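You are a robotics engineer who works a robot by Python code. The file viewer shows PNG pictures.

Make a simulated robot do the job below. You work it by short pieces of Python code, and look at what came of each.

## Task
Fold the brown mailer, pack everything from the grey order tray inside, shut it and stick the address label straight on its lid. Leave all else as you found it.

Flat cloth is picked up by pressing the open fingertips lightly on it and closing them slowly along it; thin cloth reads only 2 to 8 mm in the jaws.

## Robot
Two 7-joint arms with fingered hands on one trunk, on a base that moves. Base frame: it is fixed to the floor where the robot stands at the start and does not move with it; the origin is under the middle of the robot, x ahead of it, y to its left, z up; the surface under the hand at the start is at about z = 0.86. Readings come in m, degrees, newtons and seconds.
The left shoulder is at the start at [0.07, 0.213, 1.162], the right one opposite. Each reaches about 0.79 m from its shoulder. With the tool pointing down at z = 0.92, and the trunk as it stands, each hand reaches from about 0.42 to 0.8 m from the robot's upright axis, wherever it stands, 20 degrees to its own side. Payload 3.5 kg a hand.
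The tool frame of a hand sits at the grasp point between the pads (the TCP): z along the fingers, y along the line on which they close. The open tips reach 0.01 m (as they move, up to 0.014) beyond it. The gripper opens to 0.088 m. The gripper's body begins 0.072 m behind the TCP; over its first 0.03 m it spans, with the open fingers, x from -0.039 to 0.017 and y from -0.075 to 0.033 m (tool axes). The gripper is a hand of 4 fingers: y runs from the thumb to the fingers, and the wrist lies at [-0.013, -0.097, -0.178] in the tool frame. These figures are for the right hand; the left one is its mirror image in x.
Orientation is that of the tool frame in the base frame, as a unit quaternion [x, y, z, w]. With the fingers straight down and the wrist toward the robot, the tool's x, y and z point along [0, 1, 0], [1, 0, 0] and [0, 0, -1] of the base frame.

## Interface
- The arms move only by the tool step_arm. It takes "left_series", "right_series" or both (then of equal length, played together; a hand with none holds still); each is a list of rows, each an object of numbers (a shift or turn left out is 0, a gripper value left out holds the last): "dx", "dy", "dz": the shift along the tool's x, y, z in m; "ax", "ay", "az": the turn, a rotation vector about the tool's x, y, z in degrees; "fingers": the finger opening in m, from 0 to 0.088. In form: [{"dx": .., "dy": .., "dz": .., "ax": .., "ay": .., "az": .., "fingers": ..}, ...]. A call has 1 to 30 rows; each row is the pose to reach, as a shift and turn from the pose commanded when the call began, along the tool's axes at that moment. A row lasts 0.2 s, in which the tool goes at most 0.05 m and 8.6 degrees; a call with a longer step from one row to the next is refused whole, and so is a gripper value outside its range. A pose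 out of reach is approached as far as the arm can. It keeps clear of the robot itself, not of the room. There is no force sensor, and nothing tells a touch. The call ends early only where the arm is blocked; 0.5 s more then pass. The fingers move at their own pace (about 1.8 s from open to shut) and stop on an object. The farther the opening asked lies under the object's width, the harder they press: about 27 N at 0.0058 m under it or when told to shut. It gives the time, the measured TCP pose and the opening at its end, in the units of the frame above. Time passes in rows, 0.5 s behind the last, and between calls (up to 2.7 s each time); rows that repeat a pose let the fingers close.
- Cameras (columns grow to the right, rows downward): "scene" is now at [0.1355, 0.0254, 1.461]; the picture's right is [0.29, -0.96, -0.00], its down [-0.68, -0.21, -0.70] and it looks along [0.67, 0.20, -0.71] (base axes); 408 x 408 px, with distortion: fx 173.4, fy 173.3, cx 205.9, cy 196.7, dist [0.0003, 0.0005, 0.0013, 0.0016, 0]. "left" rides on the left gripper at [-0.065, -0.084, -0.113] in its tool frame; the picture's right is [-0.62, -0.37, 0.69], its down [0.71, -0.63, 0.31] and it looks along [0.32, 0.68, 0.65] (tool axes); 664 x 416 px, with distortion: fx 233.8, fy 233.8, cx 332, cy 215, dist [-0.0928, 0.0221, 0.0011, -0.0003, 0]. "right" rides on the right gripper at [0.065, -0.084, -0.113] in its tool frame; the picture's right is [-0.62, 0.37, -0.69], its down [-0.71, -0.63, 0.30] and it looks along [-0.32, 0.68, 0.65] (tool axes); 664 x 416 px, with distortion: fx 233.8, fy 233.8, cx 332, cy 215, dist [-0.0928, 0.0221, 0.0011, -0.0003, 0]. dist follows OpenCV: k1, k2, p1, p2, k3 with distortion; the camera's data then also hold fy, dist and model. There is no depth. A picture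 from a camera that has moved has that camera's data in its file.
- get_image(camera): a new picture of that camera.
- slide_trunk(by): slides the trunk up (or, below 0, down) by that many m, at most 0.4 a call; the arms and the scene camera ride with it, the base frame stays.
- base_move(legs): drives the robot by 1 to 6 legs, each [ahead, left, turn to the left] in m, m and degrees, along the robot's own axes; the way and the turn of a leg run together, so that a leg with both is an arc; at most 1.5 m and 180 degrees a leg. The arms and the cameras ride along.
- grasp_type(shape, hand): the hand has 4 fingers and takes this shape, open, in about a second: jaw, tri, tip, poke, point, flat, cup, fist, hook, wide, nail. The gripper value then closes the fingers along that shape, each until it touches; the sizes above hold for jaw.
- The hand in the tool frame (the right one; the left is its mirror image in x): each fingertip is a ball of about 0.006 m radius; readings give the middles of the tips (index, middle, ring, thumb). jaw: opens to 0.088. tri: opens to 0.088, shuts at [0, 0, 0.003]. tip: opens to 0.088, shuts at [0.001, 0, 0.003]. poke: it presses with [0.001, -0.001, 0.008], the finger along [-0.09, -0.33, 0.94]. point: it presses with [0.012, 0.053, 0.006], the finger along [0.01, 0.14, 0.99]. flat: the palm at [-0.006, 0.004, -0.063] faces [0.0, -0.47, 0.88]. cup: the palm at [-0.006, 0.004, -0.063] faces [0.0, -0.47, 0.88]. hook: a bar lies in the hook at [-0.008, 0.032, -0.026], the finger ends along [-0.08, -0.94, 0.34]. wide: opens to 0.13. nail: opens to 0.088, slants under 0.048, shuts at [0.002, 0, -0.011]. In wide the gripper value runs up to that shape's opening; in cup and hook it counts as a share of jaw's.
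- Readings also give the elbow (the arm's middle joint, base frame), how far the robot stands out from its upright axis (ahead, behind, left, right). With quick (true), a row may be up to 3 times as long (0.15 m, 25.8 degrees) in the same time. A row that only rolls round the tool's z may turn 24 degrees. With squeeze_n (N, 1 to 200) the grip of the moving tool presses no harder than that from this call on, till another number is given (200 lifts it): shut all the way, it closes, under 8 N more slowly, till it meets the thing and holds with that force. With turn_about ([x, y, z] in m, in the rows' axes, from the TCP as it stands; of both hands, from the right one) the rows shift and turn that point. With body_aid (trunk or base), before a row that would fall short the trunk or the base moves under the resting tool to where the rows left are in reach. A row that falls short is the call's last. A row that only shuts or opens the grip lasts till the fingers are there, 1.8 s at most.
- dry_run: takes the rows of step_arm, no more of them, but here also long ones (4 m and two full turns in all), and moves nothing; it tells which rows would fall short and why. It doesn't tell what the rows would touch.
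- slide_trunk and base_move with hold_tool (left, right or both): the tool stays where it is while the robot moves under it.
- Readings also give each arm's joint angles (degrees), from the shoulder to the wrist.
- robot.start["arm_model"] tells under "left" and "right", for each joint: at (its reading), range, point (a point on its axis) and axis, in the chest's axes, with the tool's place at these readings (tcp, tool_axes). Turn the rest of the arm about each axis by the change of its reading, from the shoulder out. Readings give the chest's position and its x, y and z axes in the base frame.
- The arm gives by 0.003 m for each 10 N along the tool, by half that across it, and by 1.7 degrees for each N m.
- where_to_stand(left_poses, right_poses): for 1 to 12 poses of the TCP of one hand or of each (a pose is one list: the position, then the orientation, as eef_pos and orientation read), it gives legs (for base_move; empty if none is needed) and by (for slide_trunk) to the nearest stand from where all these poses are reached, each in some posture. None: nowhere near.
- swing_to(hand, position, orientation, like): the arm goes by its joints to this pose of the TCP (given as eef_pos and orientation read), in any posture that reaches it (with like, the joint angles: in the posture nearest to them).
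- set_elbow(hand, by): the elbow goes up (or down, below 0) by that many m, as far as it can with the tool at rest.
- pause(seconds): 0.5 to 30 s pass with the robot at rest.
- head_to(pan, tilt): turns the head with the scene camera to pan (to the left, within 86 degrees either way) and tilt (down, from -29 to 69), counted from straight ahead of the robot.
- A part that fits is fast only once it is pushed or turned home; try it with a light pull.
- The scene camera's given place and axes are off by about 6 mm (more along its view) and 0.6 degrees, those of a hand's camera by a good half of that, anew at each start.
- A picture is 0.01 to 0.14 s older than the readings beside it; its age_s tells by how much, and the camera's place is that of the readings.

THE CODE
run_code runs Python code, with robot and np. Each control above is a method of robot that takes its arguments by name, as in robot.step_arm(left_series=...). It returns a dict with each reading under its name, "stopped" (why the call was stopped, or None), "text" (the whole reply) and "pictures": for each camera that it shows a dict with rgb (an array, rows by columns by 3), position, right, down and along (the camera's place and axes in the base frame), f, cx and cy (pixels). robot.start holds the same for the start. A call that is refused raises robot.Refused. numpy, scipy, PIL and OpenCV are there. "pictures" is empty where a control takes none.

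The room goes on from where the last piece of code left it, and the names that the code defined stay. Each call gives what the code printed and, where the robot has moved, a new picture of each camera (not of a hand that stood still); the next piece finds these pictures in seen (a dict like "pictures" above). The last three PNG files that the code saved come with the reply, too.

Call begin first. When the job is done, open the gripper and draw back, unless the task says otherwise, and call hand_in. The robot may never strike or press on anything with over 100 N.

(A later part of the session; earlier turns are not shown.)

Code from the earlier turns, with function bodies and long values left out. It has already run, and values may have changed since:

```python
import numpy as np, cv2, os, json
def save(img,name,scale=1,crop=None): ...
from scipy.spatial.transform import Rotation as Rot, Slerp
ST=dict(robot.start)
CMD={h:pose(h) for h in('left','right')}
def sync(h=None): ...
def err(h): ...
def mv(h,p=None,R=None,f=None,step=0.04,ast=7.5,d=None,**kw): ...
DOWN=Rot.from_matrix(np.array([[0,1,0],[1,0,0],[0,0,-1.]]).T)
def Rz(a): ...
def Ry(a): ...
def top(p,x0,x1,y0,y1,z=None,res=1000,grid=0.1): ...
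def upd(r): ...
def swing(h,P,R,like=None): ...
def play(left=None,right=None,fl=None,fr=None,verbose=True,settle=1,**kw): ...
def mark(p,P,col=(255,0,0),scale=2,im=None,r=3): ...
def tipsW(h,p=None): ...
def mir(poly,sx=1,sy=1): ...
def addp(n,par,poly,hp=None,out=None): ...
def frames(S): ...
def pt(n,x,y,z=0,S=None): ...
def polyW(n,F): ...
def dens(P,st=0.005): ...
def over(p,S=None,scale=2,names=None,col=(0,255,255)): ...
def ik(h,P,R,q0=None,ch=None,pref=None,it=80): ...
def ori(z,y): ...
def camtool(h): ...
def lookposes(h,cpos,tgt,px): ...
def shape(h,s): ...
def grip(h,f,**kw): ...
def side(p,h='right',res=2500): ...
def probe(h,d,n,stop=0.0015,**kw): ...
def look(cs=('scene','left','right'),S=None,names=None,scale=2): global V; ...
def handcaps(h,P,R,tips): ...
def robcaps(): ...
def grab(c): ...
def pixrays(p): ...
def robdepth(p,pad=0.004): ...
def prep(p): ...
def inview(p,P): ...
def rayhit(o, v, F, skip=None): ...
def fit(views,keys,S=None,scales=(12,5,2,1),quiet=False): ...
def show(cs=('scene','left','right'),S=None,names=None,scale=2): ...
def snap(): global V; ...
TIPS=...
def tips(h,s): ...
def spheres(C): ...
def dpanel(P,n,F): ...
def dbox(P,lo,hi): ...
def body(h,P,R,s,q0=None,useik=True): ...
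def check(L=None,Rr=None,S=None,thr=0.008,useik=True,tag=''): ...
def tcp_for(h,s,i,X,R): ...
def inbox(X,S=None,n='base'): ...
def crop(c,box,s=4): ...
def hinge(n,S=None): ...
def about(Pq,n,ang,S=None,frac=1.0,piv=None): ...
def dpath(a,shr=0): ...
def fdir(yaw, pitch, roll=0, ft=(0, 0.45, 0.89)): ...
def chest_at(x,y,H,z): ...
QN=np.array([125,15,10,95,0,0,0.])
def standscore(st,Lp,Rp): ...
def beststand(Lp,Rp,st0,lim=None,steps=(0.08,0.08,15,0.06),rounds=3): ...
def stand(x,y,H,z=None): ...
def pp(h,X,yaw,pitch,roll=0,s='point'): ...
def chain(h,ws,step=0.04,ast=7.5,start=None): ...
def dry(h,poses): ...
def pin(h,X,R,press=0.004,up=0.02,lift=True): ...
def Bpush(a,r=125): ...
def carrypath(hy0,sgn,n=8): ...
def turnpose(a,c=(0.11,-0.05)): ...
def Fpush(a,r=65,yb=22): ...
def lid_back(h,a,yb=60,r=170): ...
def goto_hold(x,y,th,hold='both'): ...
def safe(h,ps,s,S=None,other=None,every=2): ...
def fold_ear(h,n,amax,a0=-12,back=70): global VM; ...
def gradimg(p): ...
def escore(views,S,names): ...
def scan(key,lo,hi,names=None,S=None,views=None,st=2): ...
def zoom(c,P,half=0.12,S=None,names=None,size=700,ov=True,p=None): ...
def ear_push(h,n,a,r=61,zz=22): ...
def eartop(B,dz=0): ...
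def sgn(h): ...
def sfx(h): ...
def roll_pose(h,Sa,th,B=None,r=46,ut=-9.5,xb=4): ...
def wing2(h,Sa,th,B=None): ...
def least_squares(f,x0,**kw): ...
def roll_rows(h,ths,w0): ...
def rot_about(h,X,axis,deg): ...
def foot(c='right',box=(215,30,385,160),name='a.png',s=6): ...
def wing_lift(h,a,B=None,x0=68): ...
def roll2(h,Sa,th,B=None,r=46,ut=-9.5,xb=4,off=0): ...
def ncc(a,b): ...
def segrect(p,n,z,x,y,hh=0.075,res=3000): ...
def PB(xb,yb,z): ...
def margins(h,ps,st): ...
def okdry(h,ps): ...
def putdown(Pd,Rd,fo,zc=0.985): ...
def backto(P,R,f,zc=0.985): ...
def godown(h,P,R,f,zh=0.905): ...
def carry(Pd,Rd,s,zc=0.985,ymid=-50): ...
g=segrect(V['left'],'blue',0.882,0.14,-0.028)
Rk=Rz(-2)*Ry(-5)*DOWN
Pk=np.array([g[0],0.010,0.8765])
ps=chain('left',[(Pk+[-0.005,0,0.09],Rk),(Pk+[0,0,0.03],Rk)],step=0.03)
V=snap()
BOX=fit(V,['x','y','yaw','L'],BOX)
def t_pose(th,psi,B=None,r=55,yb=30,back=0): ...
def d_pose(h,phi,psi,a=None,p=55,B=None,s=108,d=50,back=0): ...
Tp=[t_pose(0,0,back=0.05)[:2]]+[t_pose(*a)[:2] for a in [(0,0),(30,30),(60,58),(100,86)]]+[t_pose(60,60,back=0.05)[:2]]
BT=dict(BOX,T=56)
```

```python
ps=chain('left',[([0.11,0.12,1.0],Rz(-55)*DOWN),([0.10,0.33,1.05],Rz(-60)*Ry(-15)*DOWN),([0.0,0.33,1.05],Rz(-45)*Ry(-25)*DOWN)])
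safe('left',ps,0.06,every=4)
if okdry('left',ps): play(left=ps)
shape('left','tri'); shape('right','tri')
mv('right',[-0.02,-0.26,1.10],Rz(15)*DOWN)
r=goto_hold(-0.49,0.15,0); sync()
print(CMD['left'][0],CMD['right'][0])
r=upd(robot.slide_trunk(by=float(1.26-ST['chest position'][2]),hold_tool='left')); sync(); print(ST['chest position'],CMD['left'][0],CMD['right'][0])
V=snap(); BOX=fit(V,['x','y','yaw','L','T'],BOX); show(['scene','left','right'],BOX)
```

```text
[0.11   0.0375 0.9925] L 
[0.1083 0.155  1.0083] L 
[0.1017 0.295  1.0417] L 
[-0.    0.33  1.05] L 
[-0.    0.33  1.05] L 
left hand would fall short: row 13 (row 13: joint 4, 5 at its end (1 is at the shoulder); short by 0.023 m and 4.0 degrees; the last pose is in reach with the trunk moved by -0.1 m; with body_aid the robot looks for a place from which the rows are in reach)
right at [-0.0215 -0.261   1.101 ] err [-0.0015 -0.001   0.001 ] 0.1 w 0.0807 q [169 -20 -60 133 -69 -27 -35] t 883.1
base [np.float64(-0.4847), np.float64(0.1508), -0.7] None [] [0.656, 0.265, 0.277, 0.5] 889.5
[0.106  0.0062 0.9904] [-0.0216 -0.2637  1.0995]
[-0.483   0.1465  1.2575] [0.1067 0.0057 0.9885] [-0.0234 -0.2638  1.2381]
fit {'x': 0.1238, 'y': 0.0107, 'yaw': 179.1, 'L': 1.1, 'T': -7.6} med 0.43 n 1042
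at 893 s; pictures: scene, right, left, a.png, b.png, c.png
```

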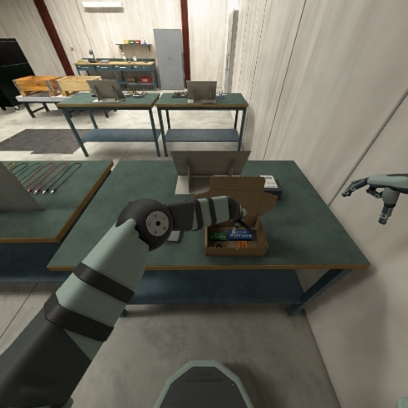

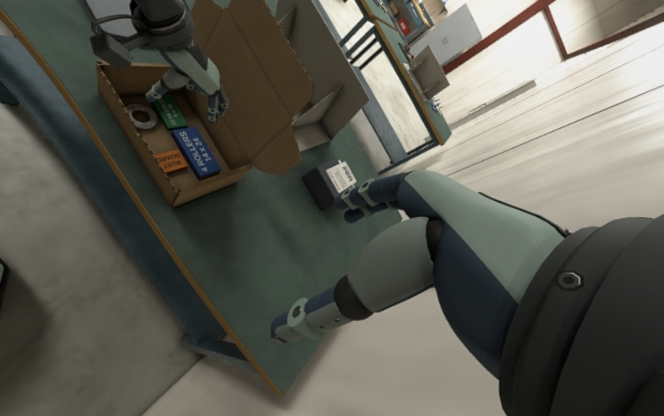

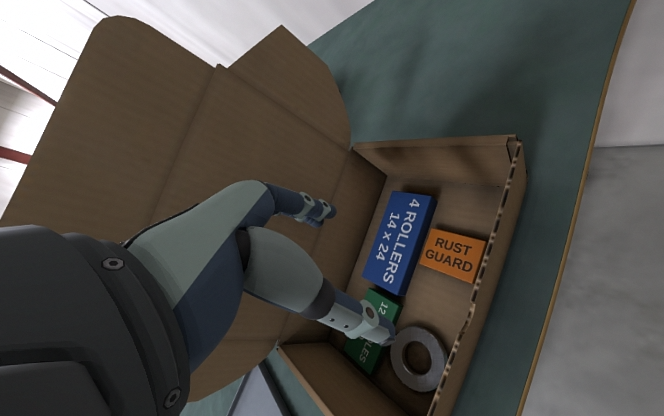

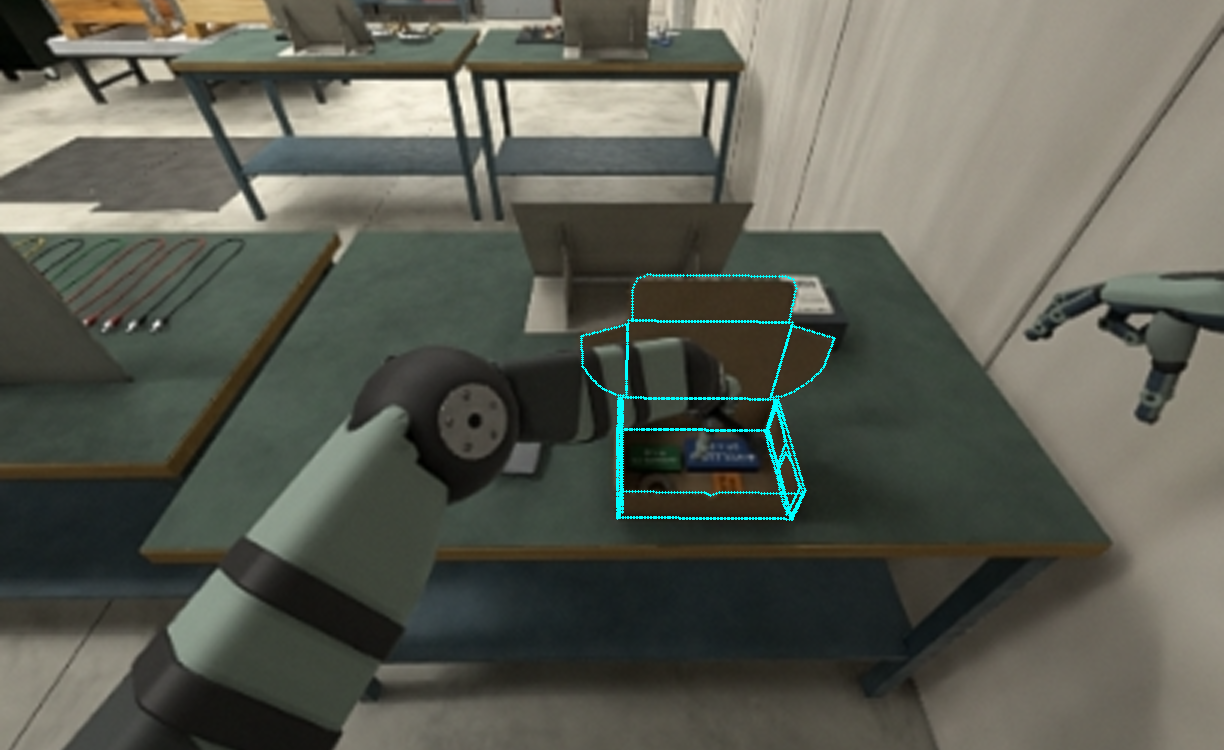

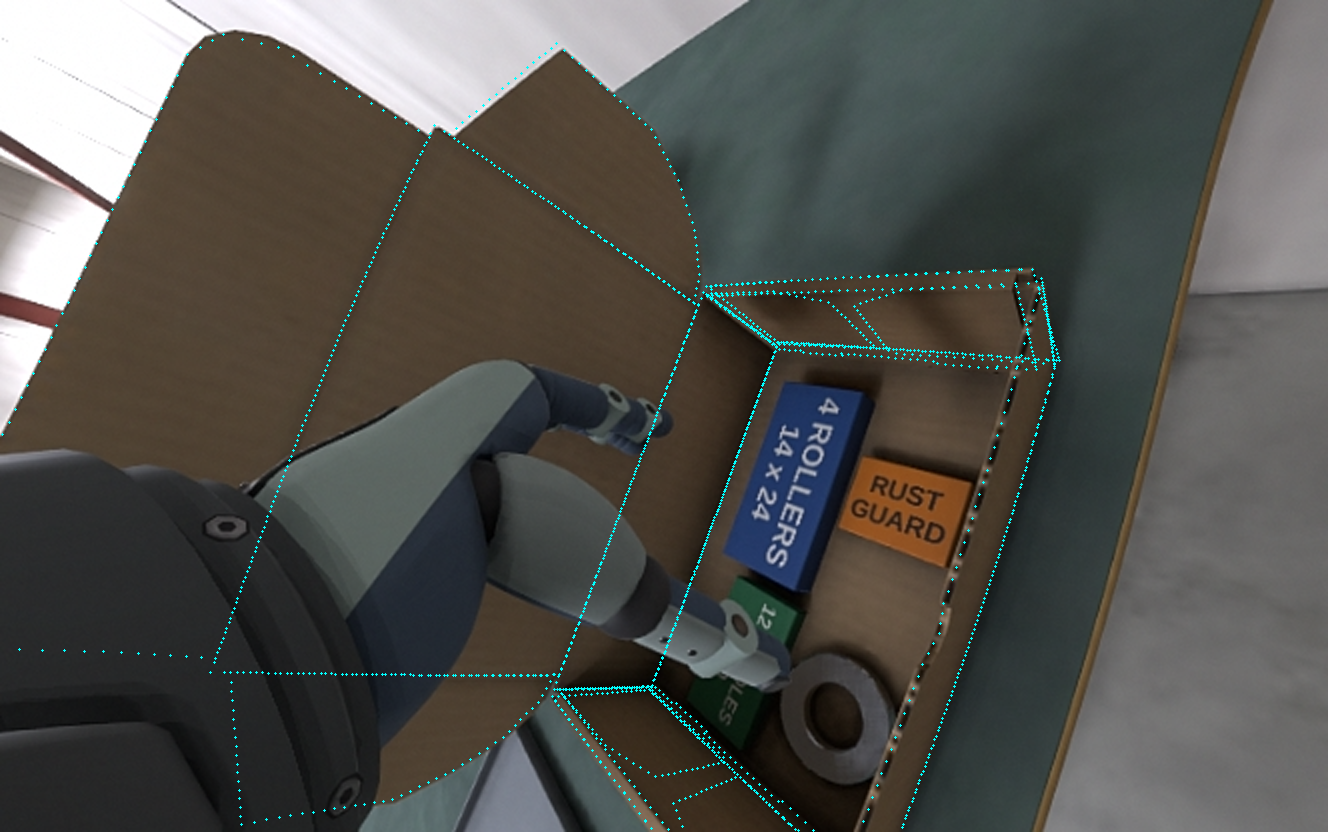

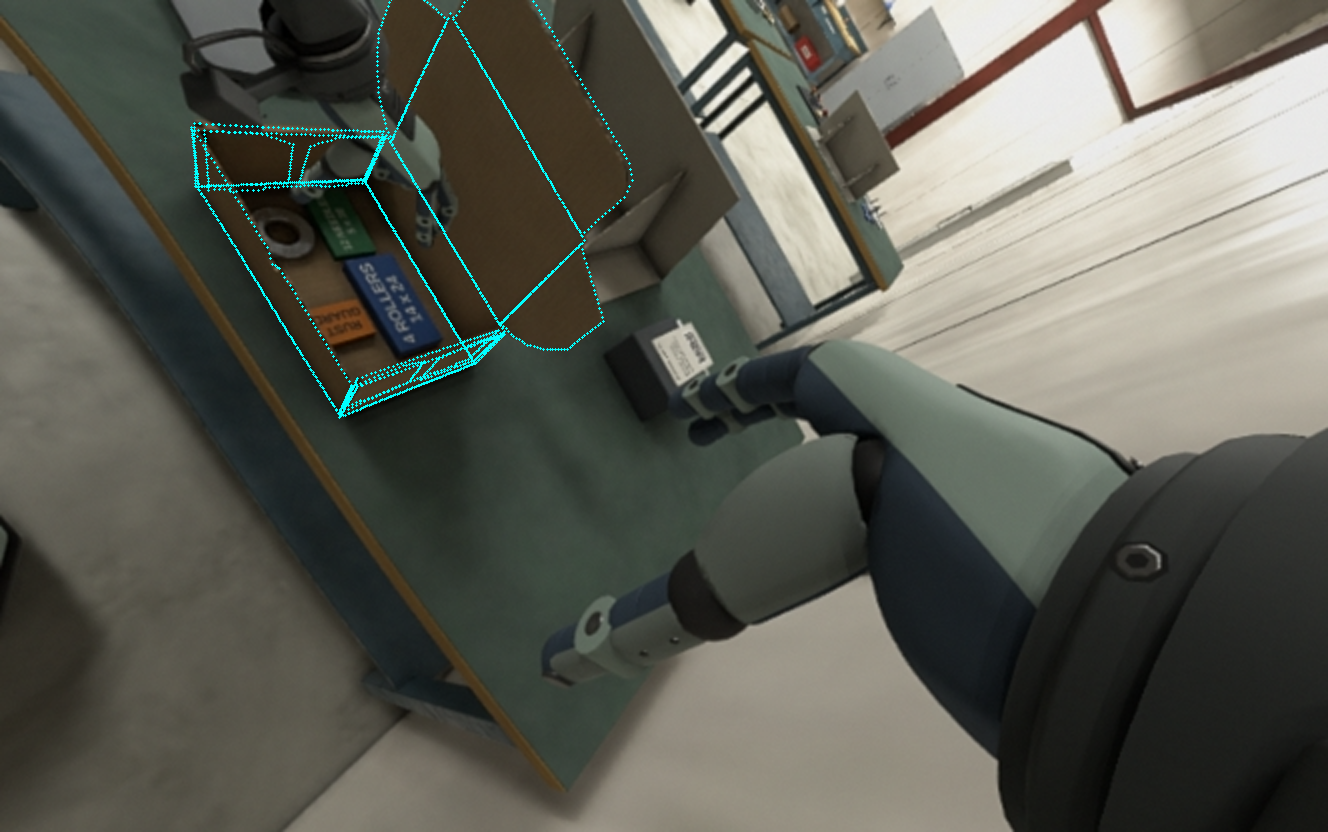

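```python
ps=chain('left',[([0.10,0.12,1.0],Rz(-50)*DOWN),([0.07,0.33,1.06],Rz(-55)*DOWN)])
safe('left',ps,0.08,every=4)
if okdry('left',ps): play(left=ps)
V=snap(); BOX=fit(V,['x','y','yaw','L','T'],dict(BOX,T=0)); show(['left'],BOX)
print(ST['right_joint angles'],QN)
B0=dict(BOX)
for yb in [30,60]:
  Tp=[t_pose(0,0,yb=yb,back=0.05)[:2]]+[t_pose(*a,yb=yb)[:2] for a in [(0,0),(15,15),(30,30),(45,45),(60,58),(80,72),(100,84)]]
  for q0 in [QN,ST['right_joint angles']]:
    q=np.array(q0,float); out=[]
    for P,R in Tp:
        q,e,m=ik('right',P,R,q); out.append((q.round().astype(int).tolist(),round(e,3)))
    print(yb,out[0],out[3],out[5],out[-1])
```

```text
[0.1045 0.0438 0.9923] L 
[0.09 0.19 1.02] L 
[0.07 0.33 1.06] L 
[0.07 0.33 1.06] L 
every row is in reach
left at [0.0681 0.3335 1.0606] err [-0.0019  0.0035  0.0006] 0.1 w 0.087 q [132  32  21  96   3 -24 -71] t 897.8
fit {'x': 0.124, 'y': 0.0104, 'yaw': 179.1, 'L': 0.6, 'T': -3.3} med 0.45 n 1465
[153.3, 4.6, -59.7, 96.6, -64.9, -24.8, -19.3] [125.  15.  10.  95.   0.   0.   0.]
30 ([128, -2, 9, 51, 12, -41, -6], np.float64(0.0)) ([137, 3, 13, 97, 12, 25, -2], np.float64(0.0)) ([125, 3, 13, 106, 17, 75, 4], np.float64(0.0)) ([101, 1, 11, 90, 14, 108, 3], np.float64(0.0))
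30 ([125, -10, -26, 46, -33, -38, 33], np.float64(0.0)) ([137, 0, 9, 97, 10, 25, 2], np.float64(0.0)) ([125, 3, 13, 106, 19, 74, 5], np.float64(0.0)) ([101, 2, 12, 90, 15, 108, 4], np.float64(0.0))
60 ([129, 1, 6, 52, 9, -41, -6], np.float64(0.0)) ([137, 5, 7, 98, 6, 25, -4], np.float64(0.0)) ([126, 3, 3, 107, -1, 74, -5], np.float64(0.0)) ([102, 0, 1, 91, 0, 108, -2], np.float64(0.0))
60 ([125, -8, -27, 47, -35, -37, 31], np.float64(0.0)) ([138, 0, 2, 98, 2, 25, 0], np.float64(0.0)) ([126, 2, 3, 107, 3, 74, -1], np.float64(0.0)) ([102, 1, 3, 91, 3, 108, 1], np.float64(0.0))
at 898 s; pictures: scene, left, a.png
```

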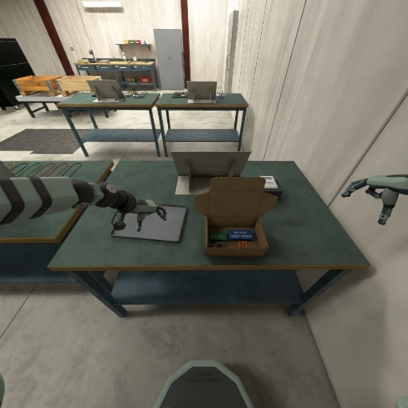

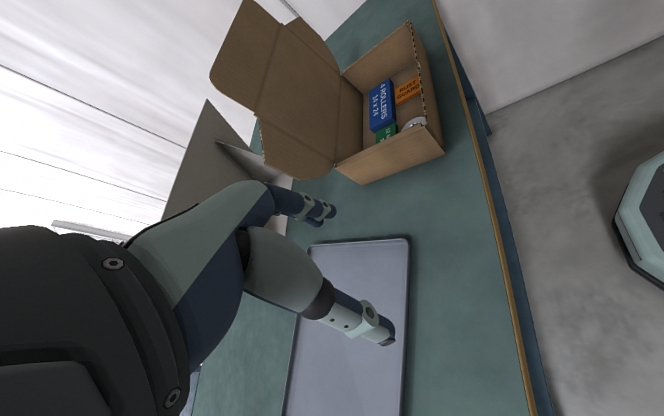

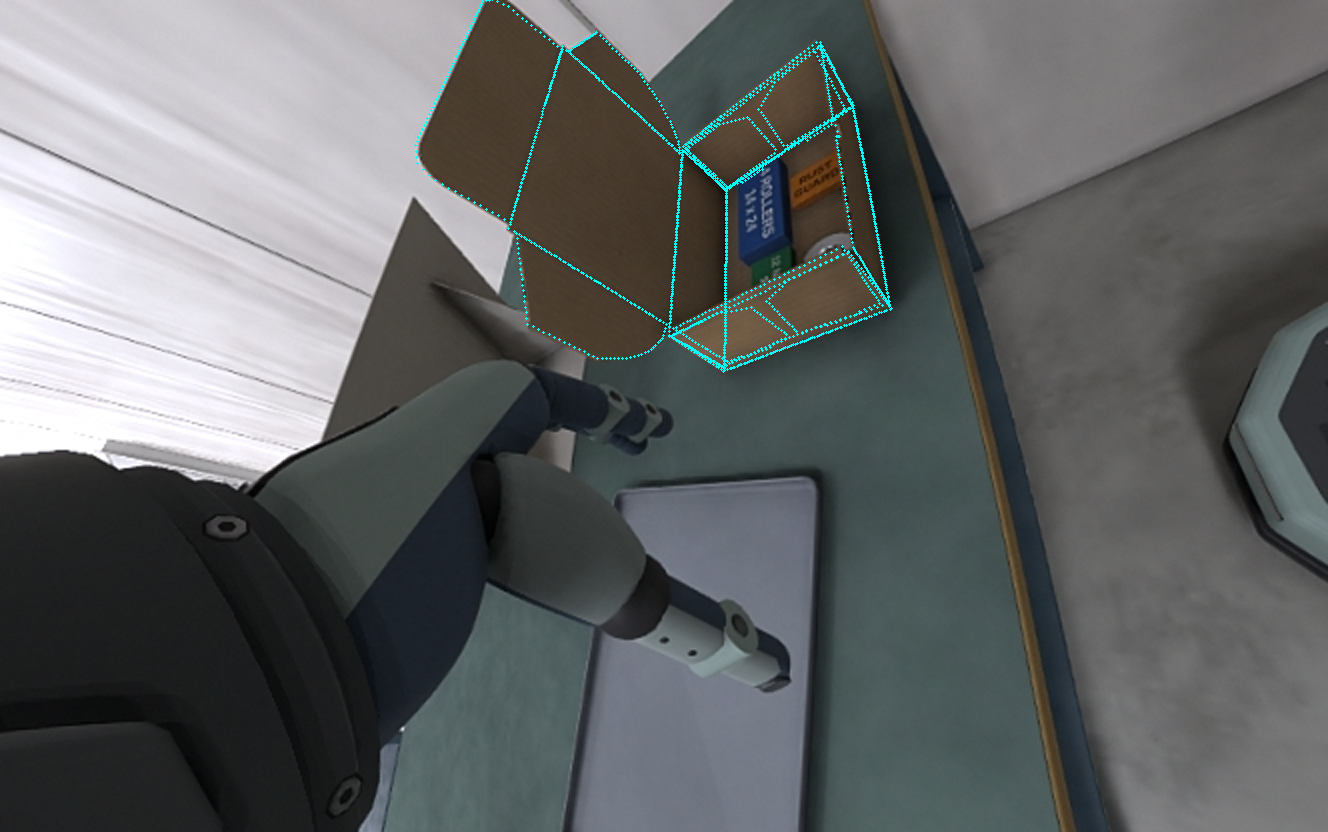

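```python
B0=dict(BOX,T=-2)
Pa,Ra,_=t_pose(-2,-1,B0,yb=50,back=0.05)
Ppre=Pa+[-0.06,0,0.04]; q,e,m=ik('right',Ppre,Ra,QN); print(q,e)
swing('right',Ppre,Ra,q)
mv('right',Pa,Ra,f=0.035,settle=3)
V=snap(); BOX=fit(V,['x','y','yaw','L','T'],BOX); B0=dict(BOX)
show(['left','right'],BOX)
print([np.round(inbox(t,BOX,'T'),1) for t in tipsW('right')])
```

```text
[143.5011   1.6617   8.1368  70.7406  10.8273 -38.3186  -5.3015] 3.384367205669839e-16
right None [ 0.1568 -0.0417  1.2397] [144.7, 1.1, 6.5, 72.1, 8.7, -38.2, -3.8] [0.71, 0.265, 0.438, 0.267]
right at [ 0.2176 -0.0414  1.2009] err [ 0.0001 -0.0004  0.0012] 0.3 w 0.032 q [128   0   6  50   8 -43  -4] t 905.0
fit {'x': 0.1239, 'y': 0.0113, 'yaw': 179.2, 'L': 0.6, 'T': -0.4} med 0.4 n 1259
[array([-416. ,   44.4,  -22.9]), array([-417.3,   59.8,  -22.8]), array([-466.1,   73. ,    3.4]), array([-418.2,   51.3,   15.6])]
at 905 s; pictures: scene, right, a.png, b.png
```

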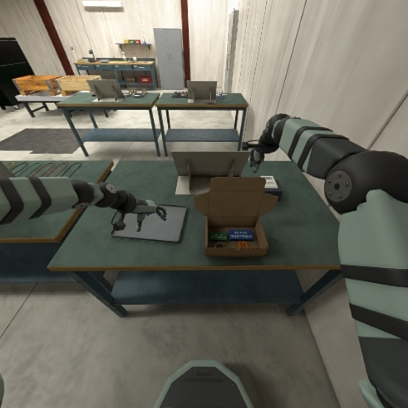

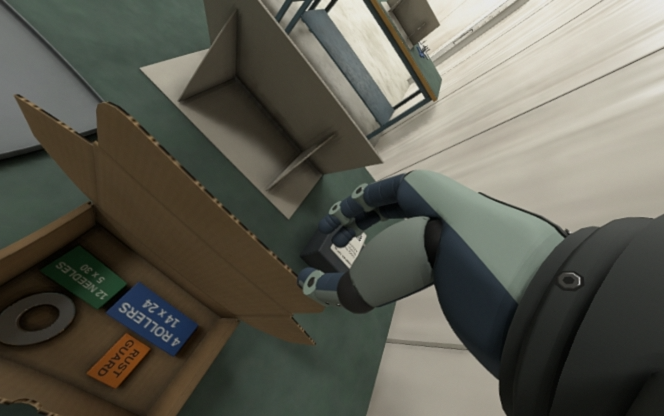

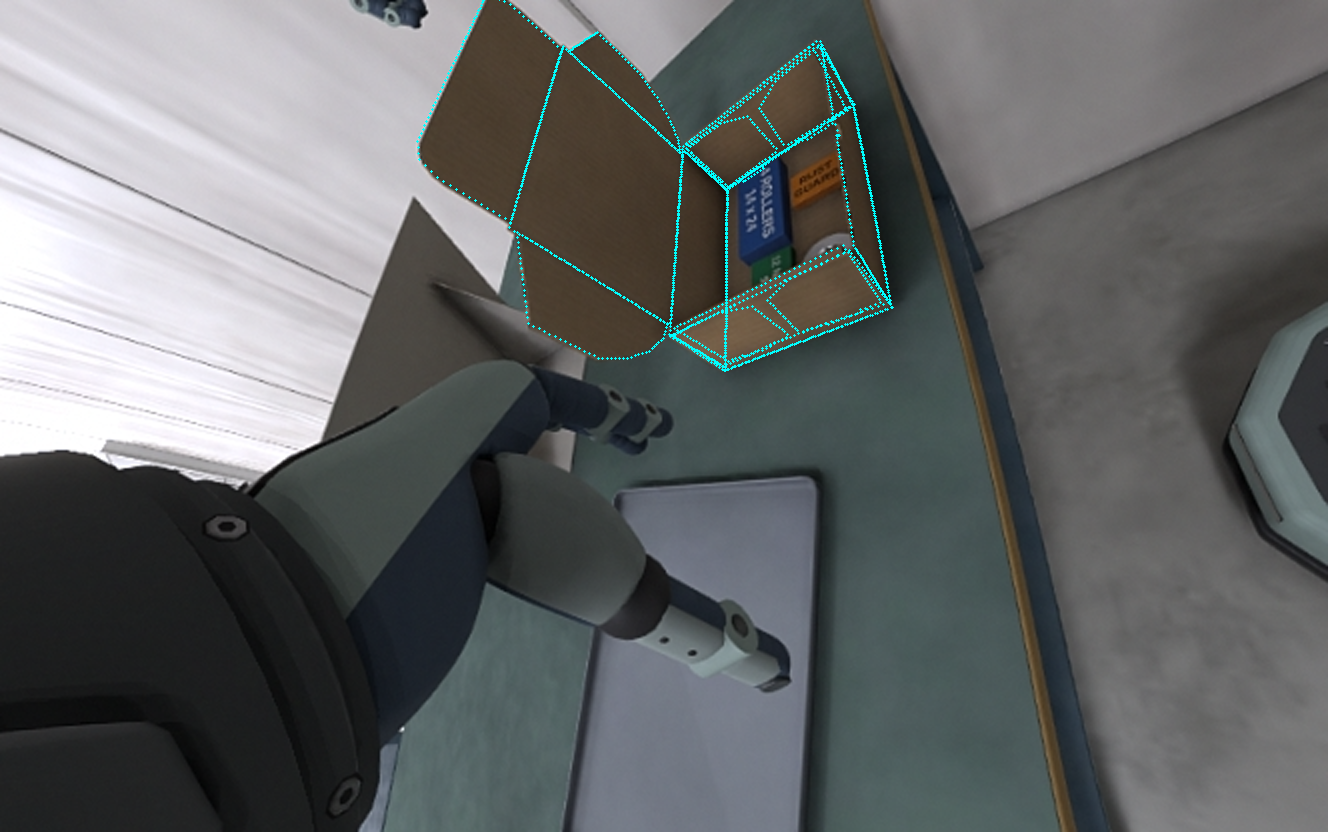

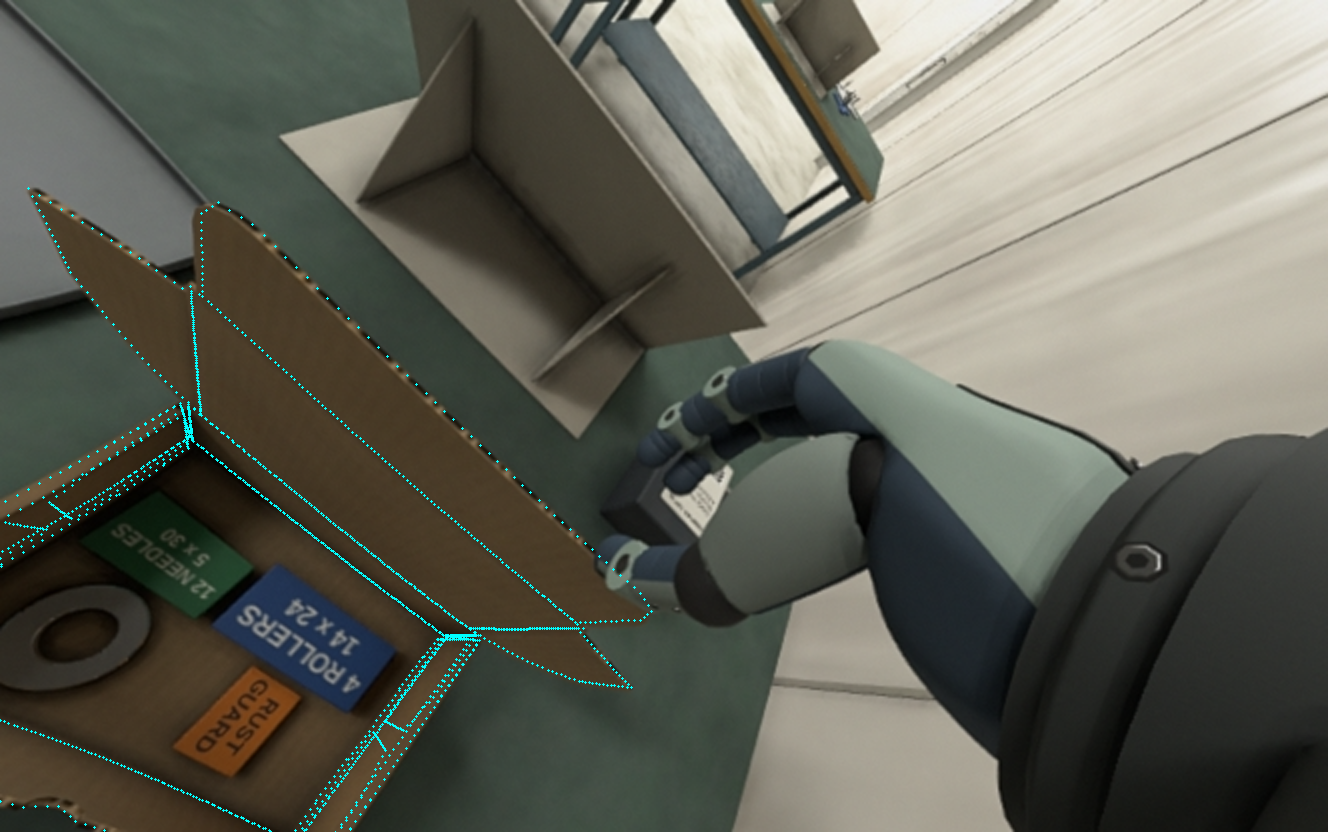

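```python
B0=dict(BOX)
P,R,_=t_pose(0,0,B0,r=52,yb=50)
mv('right',P,R,step=0.02,settle=2)
grip('right',0.0,settle=3,squeeze_n=22); print(ST['right_fingertips'])
ps=[t_pose(a,a+min(a,6),B0,r=52,yb=50)[:2] for a in [3,6,10,14,18,23,28,33,39,45]]
if okdry('right',ps):
    r=play(right=ps,settle=2)
    V=snap(); BOX=fit(V,['x','y','yaw','L','T'],dict(B0,T=45)); show(['left','right'],BOX)
    print([np.round(inbox(t,BOX,'T'),1) for t in tipsW('right')])
```

```text
right at [ 0.214  -0.039   1.1471] err [0.0012 0.0011 0.0003] 0.4 w 0.0344 q [127   0   6  60   7 -32  -4] t 906.3
right at [ 0.2143 -0.0392  1.1466] err [ 0.0014  0.0008 -0.0002] 0.3 w 0.0001 q [127   0   6  60   7 -32  -4] t 908.8
[[0.0081, 0.0022, 0.0028], [-0.0068, 0.0015, 0.002], [-0.0203, -0.0058, -0.0513], [0.0001, -0.0083, 0.0017]]
every row is in reach
right at [ 0.1721 -0.0402  1.1374] err [-0.0011 -0.0008  0.0056] 0.7 w 0.0001 q [132   4   8 107   7  62  -1] t 911.5
fit {'x': 0.1224, 'y': 0.0116, 'yaw': 179.2, 'L': 3.9, 'T': 35.6} med 0.33 n 982
[array([-360.5,   43.3,   -8.9]), array([-361.4,   56.9,   -8.3]), array([-416. ,   72.5,   10.3]), array([-361.4,   50.6,    0.2])]
at 912 s; pictures: scene, right, a.png, b.png
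```

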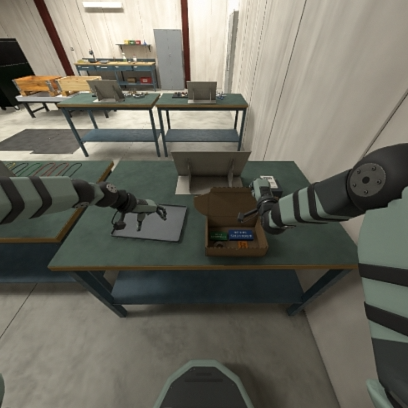

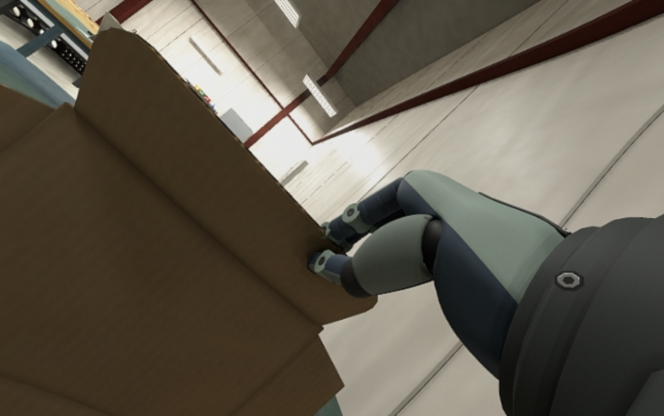

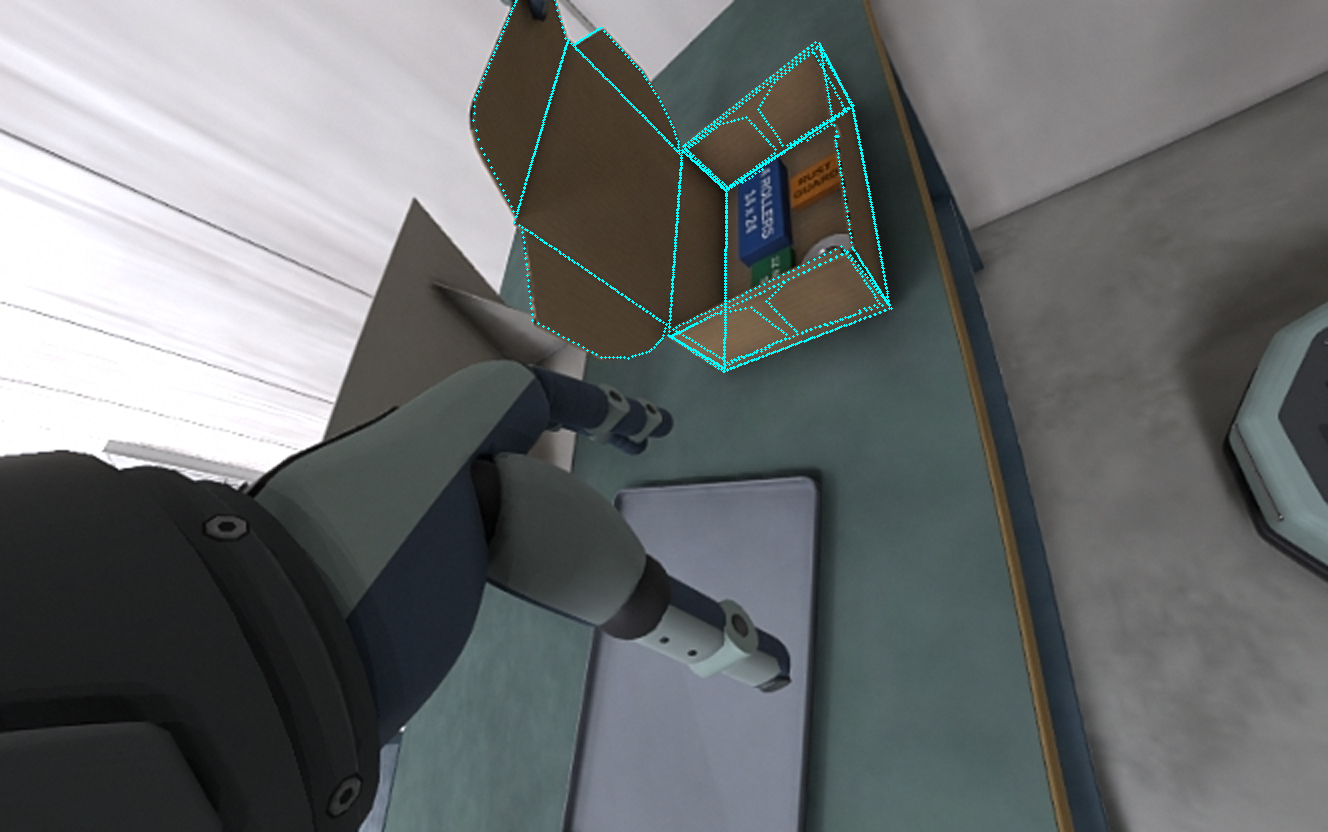

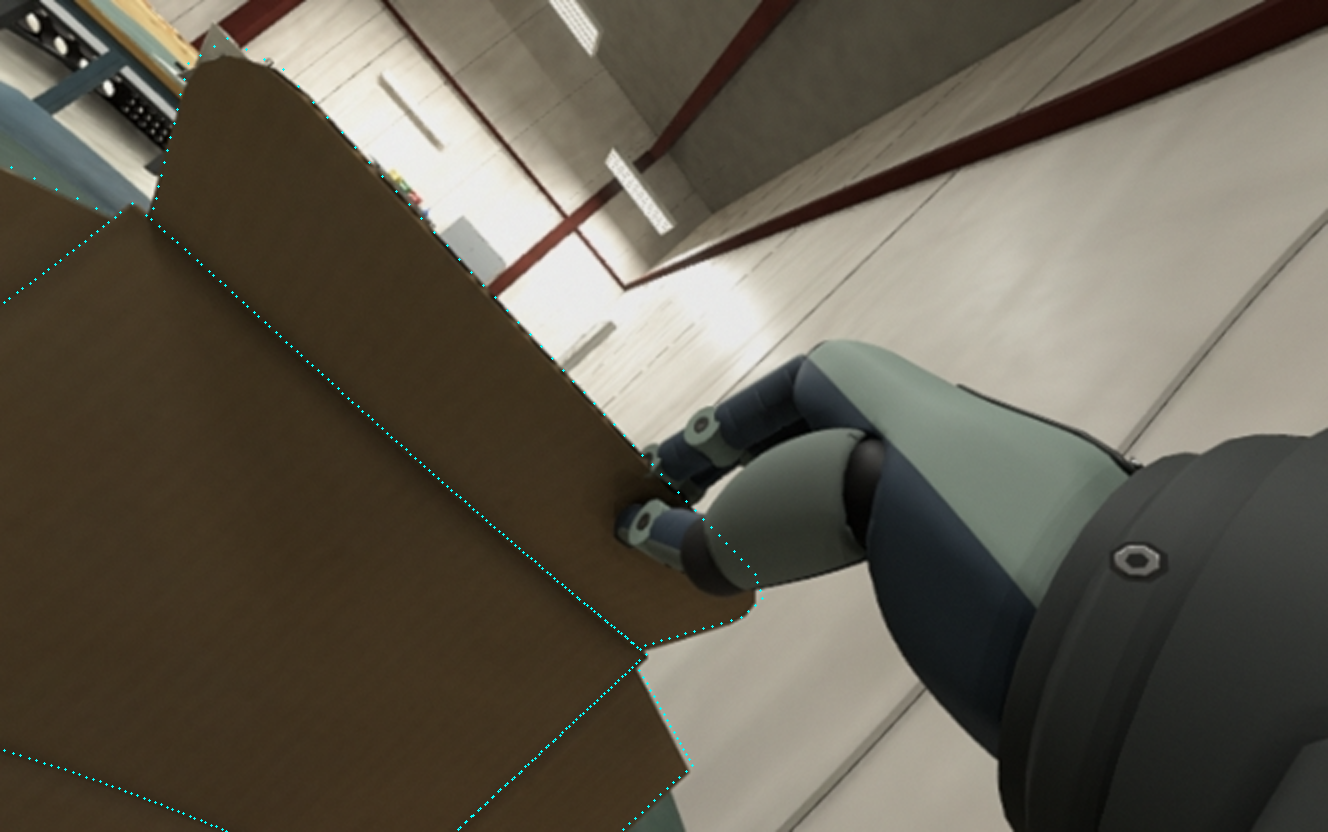

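```python
seq=[(51,56),(57,61),(63,65),(69,69),(75,72),(81,75)]
ps=[t_pose(*a,B0,r=52,yb=50)[:2] for a in seq]
if okdry('right',ps):
    r=play(right=ps,settle=2)
    V=snap(); BOX=fit(V,['x','y','yaw','L','T'],dict(BOX,T=74)); show(['left'],BOX)
    print([np.round(inbox(t,BOX,'T'),1) for t in tipsW('right')])
    seq=[(86,77),(91,79),(96,80),(101,81)]
    ps=[t_pose(*a,B0,r=52,yb=50)[:2] for a in seq]
    if abs(BOX['x']-B0['x'])<0.008 and okdry('right',ps):
        r=play(right=ps,settle=2)
        V=snap(); BOX=fit(V,['x','y','yaw','L','T'],dict(BOX,T=95)); save(over(V['left'],BOX,2),'b.png'); save(over(V['right'],BOX,2),'c.png')
        print([np.round(inbox(t,BOX,'T'),1) for t in tipsW('right')])
```

```text
every row is in reach
right at [ 0.1572 -0.0385  1.107 ] err [0.0001 0.0008 0.0045] 0.6 w 0.0001 q [113   1   5 101   5  99   0] t 913.2
fit {'x': 0.1223, 'y': 0.0116, 'yaw': 179.2, 'L': 0.8, 'T': 79.1} med 0.34 n 993
[array([-359.3,   42.6,   -6.4]), array([-360.8,   55.3,   -6.4]), array([-418.5,   70.9,   -3.9]), array([-362.9,   49.9,    3. ])]
every row is in reach
right at [ 0.156  -0.0374  1.0887] err [-0.0007  0.0018  0.0045] 0.8 w 0.0001 q [105   1   5  94   5 106   0] t 914.6
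fit {'x': 0.1224, 'y': 0.0112, 'yaw': 179.1, 'L': 0.4, 'T': 99.9} med 0.38 n 950
[array([-361.7,   40.1,   -5.5]), array([-360.2,   54.9,   -5.9]), array([-417. ,   69.4,  -17.9]), array([-363.8,   47.9,    3.3])]
at 915 s; pictures: scene, right, a.png, b.png, c.png
```

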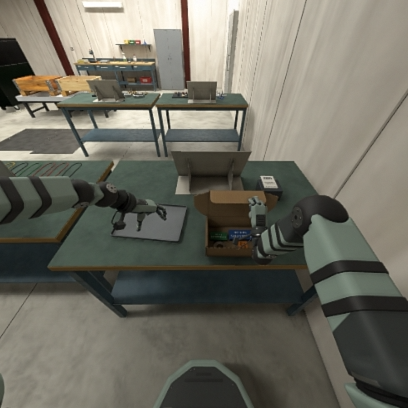

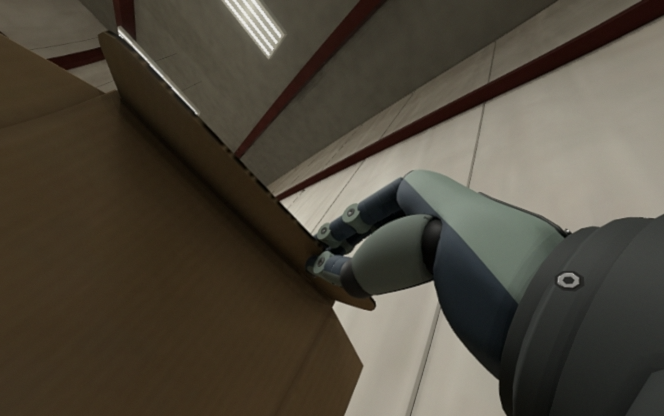

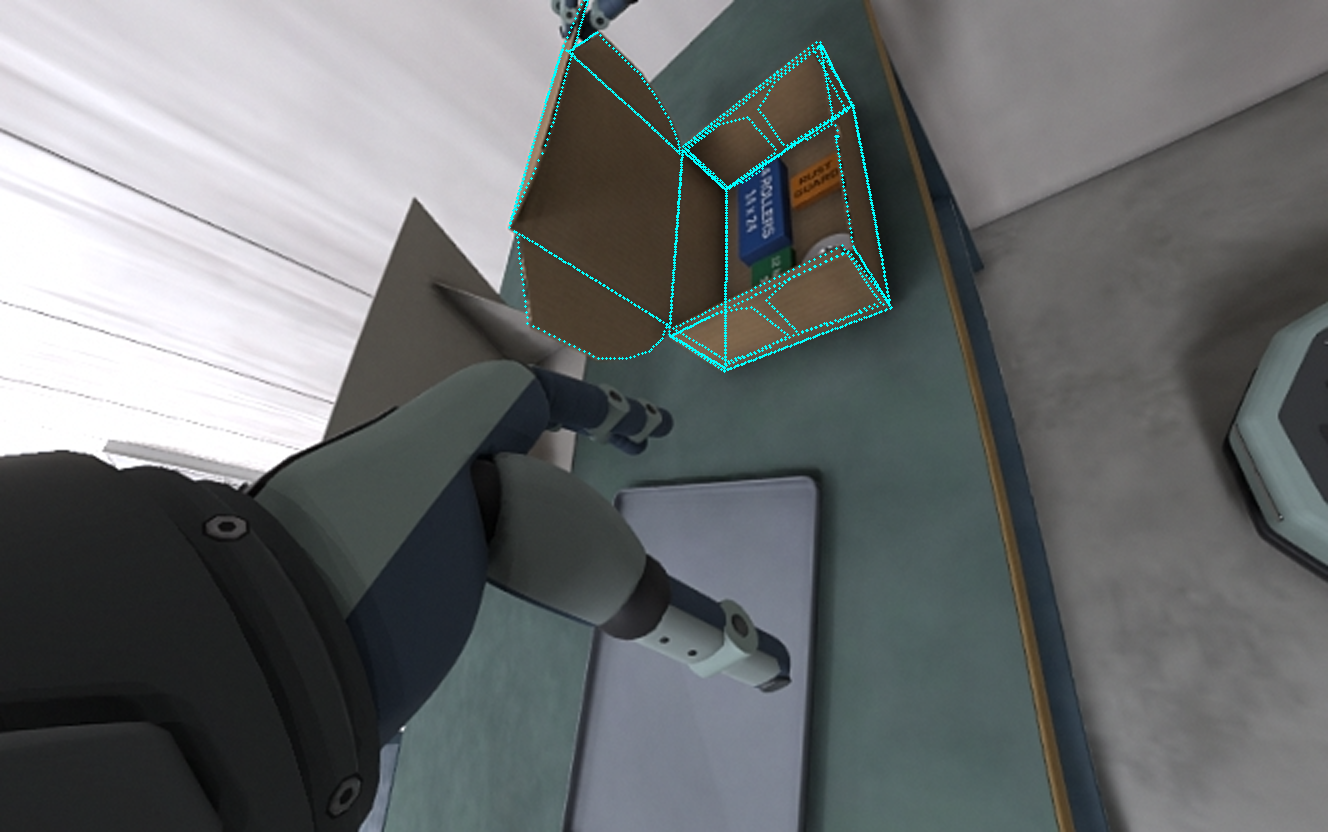

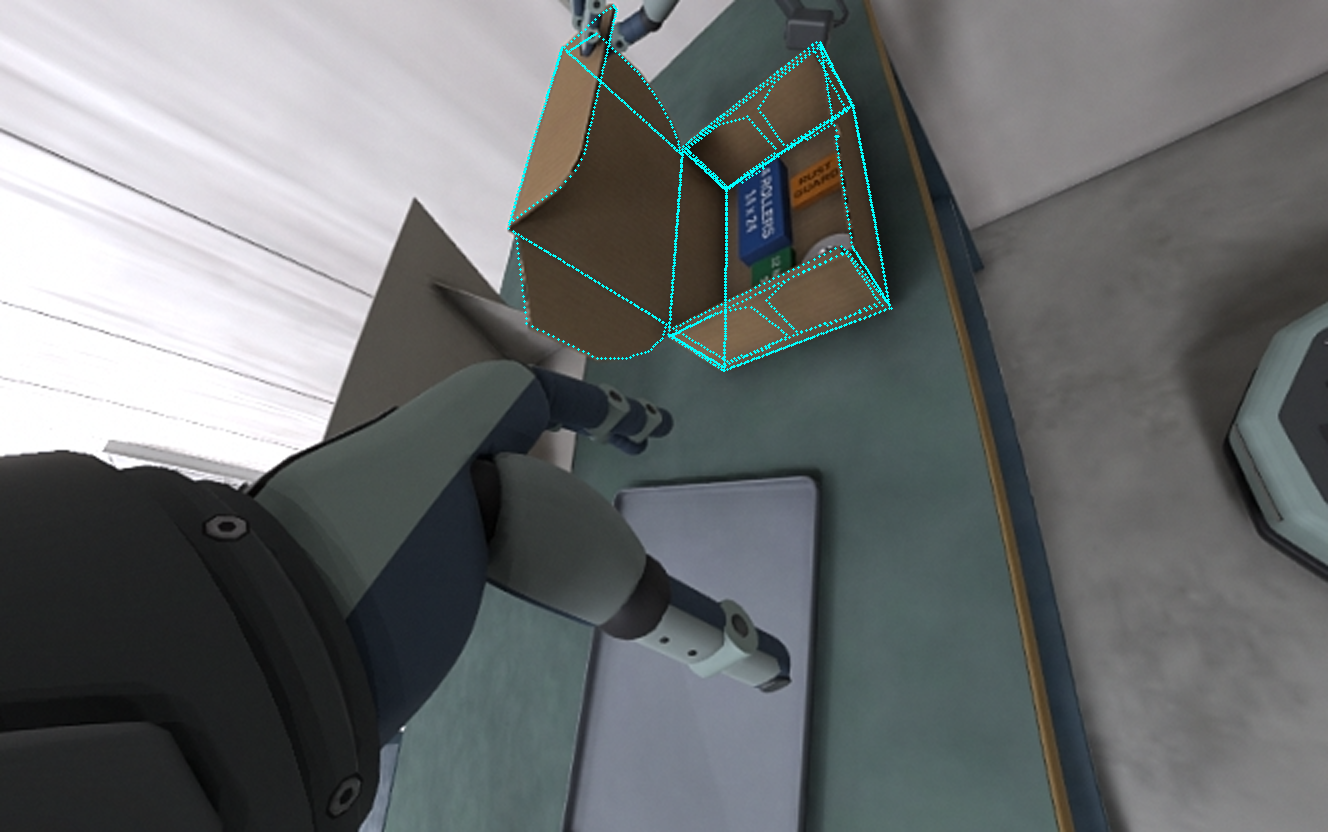

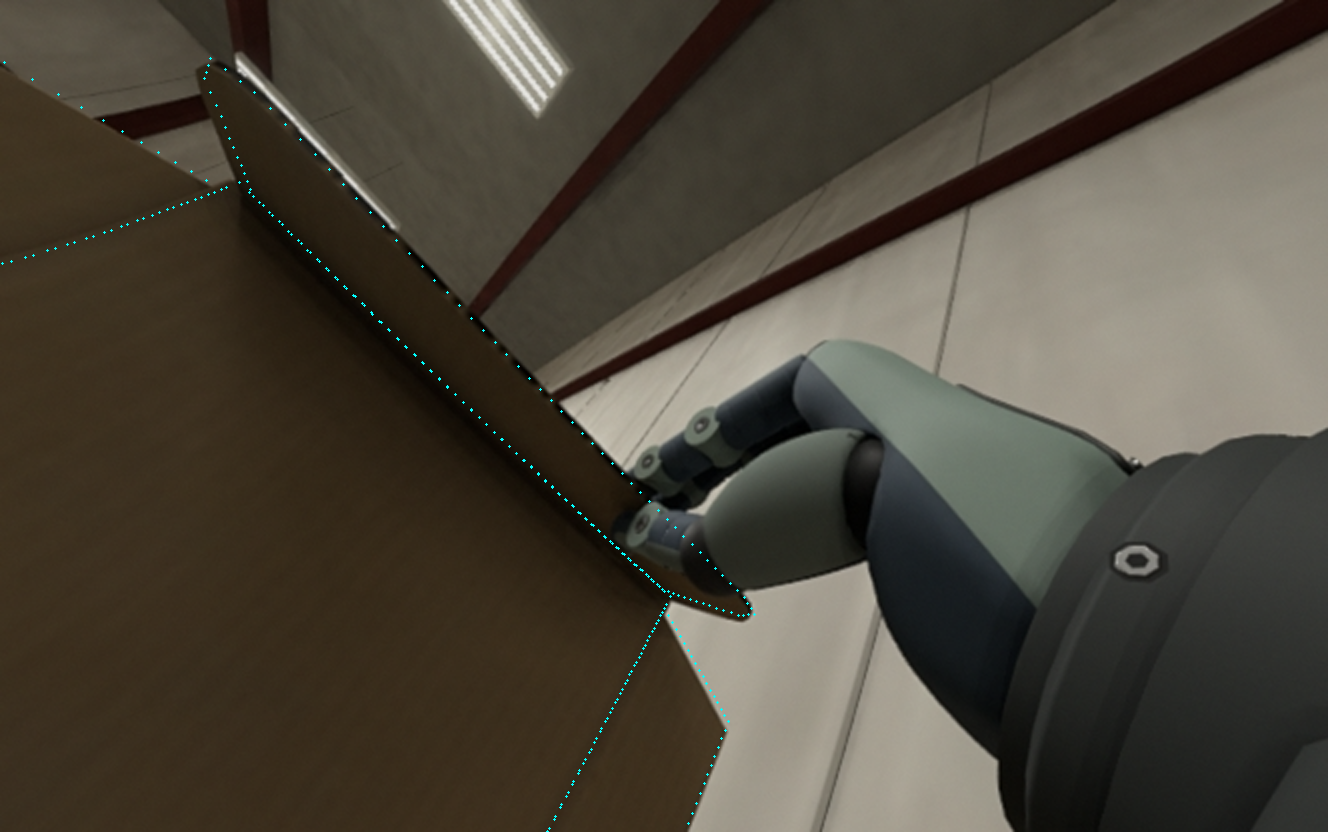

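```python
seq=[(93,78),(85,74),(77,70),(69,65),(61,60)]
r=play(right=[t_pose(*a,B0,r=52,yb=50)[:2] for a in seq],settle=1)
grip('right',0.035,settle=2)
P,R,_=t_pose(60,60,B0,r=52,yb=50,back=0.045)
mv('right',P,R,step=0.02)
V=snap(); BOX=fit(V,['x','y','yaw','L','T'],dict(BOX,T=58)); show(['left','right'],BOX)
BT=dict(BOX)
for p in [45,55]:
    seq=[(0,0,None,p),(35,35,None,p),(70,56,None,p),(93,62,None,p),(93,62,72,p+12),(93,62,55,p+26),(93,62,45,p+34)]
    for st in [(-0.5,0.012,0,1.12),(-0.53,0.012,0,1.12),(-0.47,0.012,0,1.16),(-0.5,0.012,0,1.18)]:
        print('D',p,st,margins('right',[d_pose('right',0,0,None,p,BT,back=0.05)[:2]]+[d_pose('right',*a,BT)[:2] for a in seq],st))
    for a in seq:
        l=d_pose('left',*a,BT); r_=d_pose('right',*a,BT); check((l[0],l[1],'tric'),(r_[0],r_[1],'tric'),l[2],useik=False,tag=str(a))
```

```text
right at [ 0.1655 -0.0397  1.1211] err [ 0.0017 -0.0004  0.001 ] 0.2 w 0.0001 q [125   3   7 107   6  78  -1] t 916.0
right at [ 0.166  -0.0372  1.1205] err [0.0021 0.0021 0.0004] 0.3 w 0.035 q [125   3   7 107   6  78  -2] t 918.6
right at [ 0.1287 -0.0388  1.1462] err [ 0.0026 -0.      0.0015] 0.2 w 0.035 q [132   5   8 118   7  81  -3] t 919.6
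fit {'x': 0.1241, 'y': 0.0104, 'yaw': 179.1, 'L': -0.3, 'T': 63.2} med 0.39 n 990
D 45 (-0.5, 0.012, 0, 1.12) [39, 46, 33, 27, 23, 20, 9, 2]
D 45 (-0.53, 0.012, 0, 1.12) [-14, 18, 34, 23, 21, 21, 12, 6]
D 45 (-0.47, 0.012, 0, 1.16) [48, 50, 34, 29, 24, 16, 4, -1]
D 45 (-0.5, 0.012, 0, 1.18) [42, 46, 41, 29, 24, 18, 7, 0]
(0, 0, None, 45) L i2-Dm:-2 m2-Dm:-2 t2-Dm:-1 | R i2-Dp:-2 m2-Dp:-2 t2-Dp:-0 | hh i2-i2:303
(35, 35, None, 45) L i2-Dm:-2 m2-Dm:-2 t2-Dm:-1 | R i2-Dp:-2 m2-Dp:-2 t2-Dp:-1 | hh cam-cam:231
(70, 56, None, 45) L i2-Dm:-3 m2-Dm:-1 t2-Dm:-1 | R i2-Dp:-3 m2-Dp:-1 t2-Dp:-1 | hh cam-cam:114
(93, 62, None, 45) L i2-Dm:-6 m2-Dm:-0 t2-Dm:-2 | R i2-Dp:-6 m2-Dp:-0 t2-Dp:-2 | hh cam-cam:57
(93, 62, 72, 57) L i2-Dm:-6 m2-Dm:0 t2-Dm:-2 | R i2-Dp:-6 m2-Dp:0 t2-Dp:-2 | hh cam-cam:28
(93, 62, 55, 71) L i2-Dm:-6 m2-Dm:1 t2-Dm:-2 t1-T:8 | R i2-Dp:-6 m2-Dp:1 t2-Dp:-2 t1-T:8 | hh cam-cam:-5
(93, 62, 45, 79) L i2-Dm:-7 m2-Dm:1 t2-Dm:-2 pi-T:-0 t1-T:-3 | R i2-Dp:-7 m2-Dp:1 t2-Dp:-2 pi-T:-0 t1-T:-3 | hh cam-cam:-24
D 55 (-0.5, 0.012, 0, 1.12) [39, 41, 33, 23, 20, 18, 9, 3]
D 55 (-0.53, 0.012, 0, 1.12) [-20, 17, 25, 17, 15, 18, 11, 5]
D 55 (-0.47, 0.012, 0, 1.16) [44, 44, 32, 24, 21, 16, 6, 0]
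D 55 (-0.5, 0.012, 0, 1.18) [44, 42, 34, 24, 21, 17, 8, 2]
(0, 0, None, 55) L i2-Dm:-2 m2-Dm:-2 t2-Dm:-1 | R i2-Dp:-2 m2-Dp:-2 t2-Dp:-0 | hh i2-i2:302
(35, 35, None, 55) L i2-Dm:-2 m2-Dm:-2 t2-Dm:-1 | R i2-Dp:-2 m2-Dp:-2 t2-Dp:-0 | hh cam-cam:190
(70, 56, None, 55) L i2-Dm:-4 m2-Dm:-1 t2-Dm:-1 | R i2-Dp:-4 m2-Dp:-1 t2-Dp:-1 | hh cam-cam:86
(93, 62, None, 55) L i2-Dm:-6 m2-Dm:0 t2-Dm:-2 | R i2-Dp:-6 m2-Dp:0 t2-Dp:-2 | hh cam-cam:33
(93, 62, 72, 67) L i2-Dm:-6 m2-Dm:1 t2-Dm:-2 | R i2-Dp:-6 m2-Dp:1 t2-Dp:-2 | hh cam-cam:4
(93, 62, 55, 81) L i2-Dm:-7 m2-Dm:1 t2-Dm:-2 pi-T:-2 t1-T:-6 | R i2-Dp:-7 m2-Dp:1 t2-Dp:-2 pi-T:-2 t1-T:-6 | hh cam-cam:-28
(93, 62, 45, 89) L i2-Dm:-7 m2-Dm:1 t2-Dm:-2 pi-T:-3 pm-T:-0 t1-T:-12 | R i2-Dp:-7 m2-Dp:1 t2-Dp:-2 pi-T:-3 pm-T:-0 t1-T:-12 | hh cam-cam:-27
at 920 s; pictures: scene, right, a.png, b.png
```

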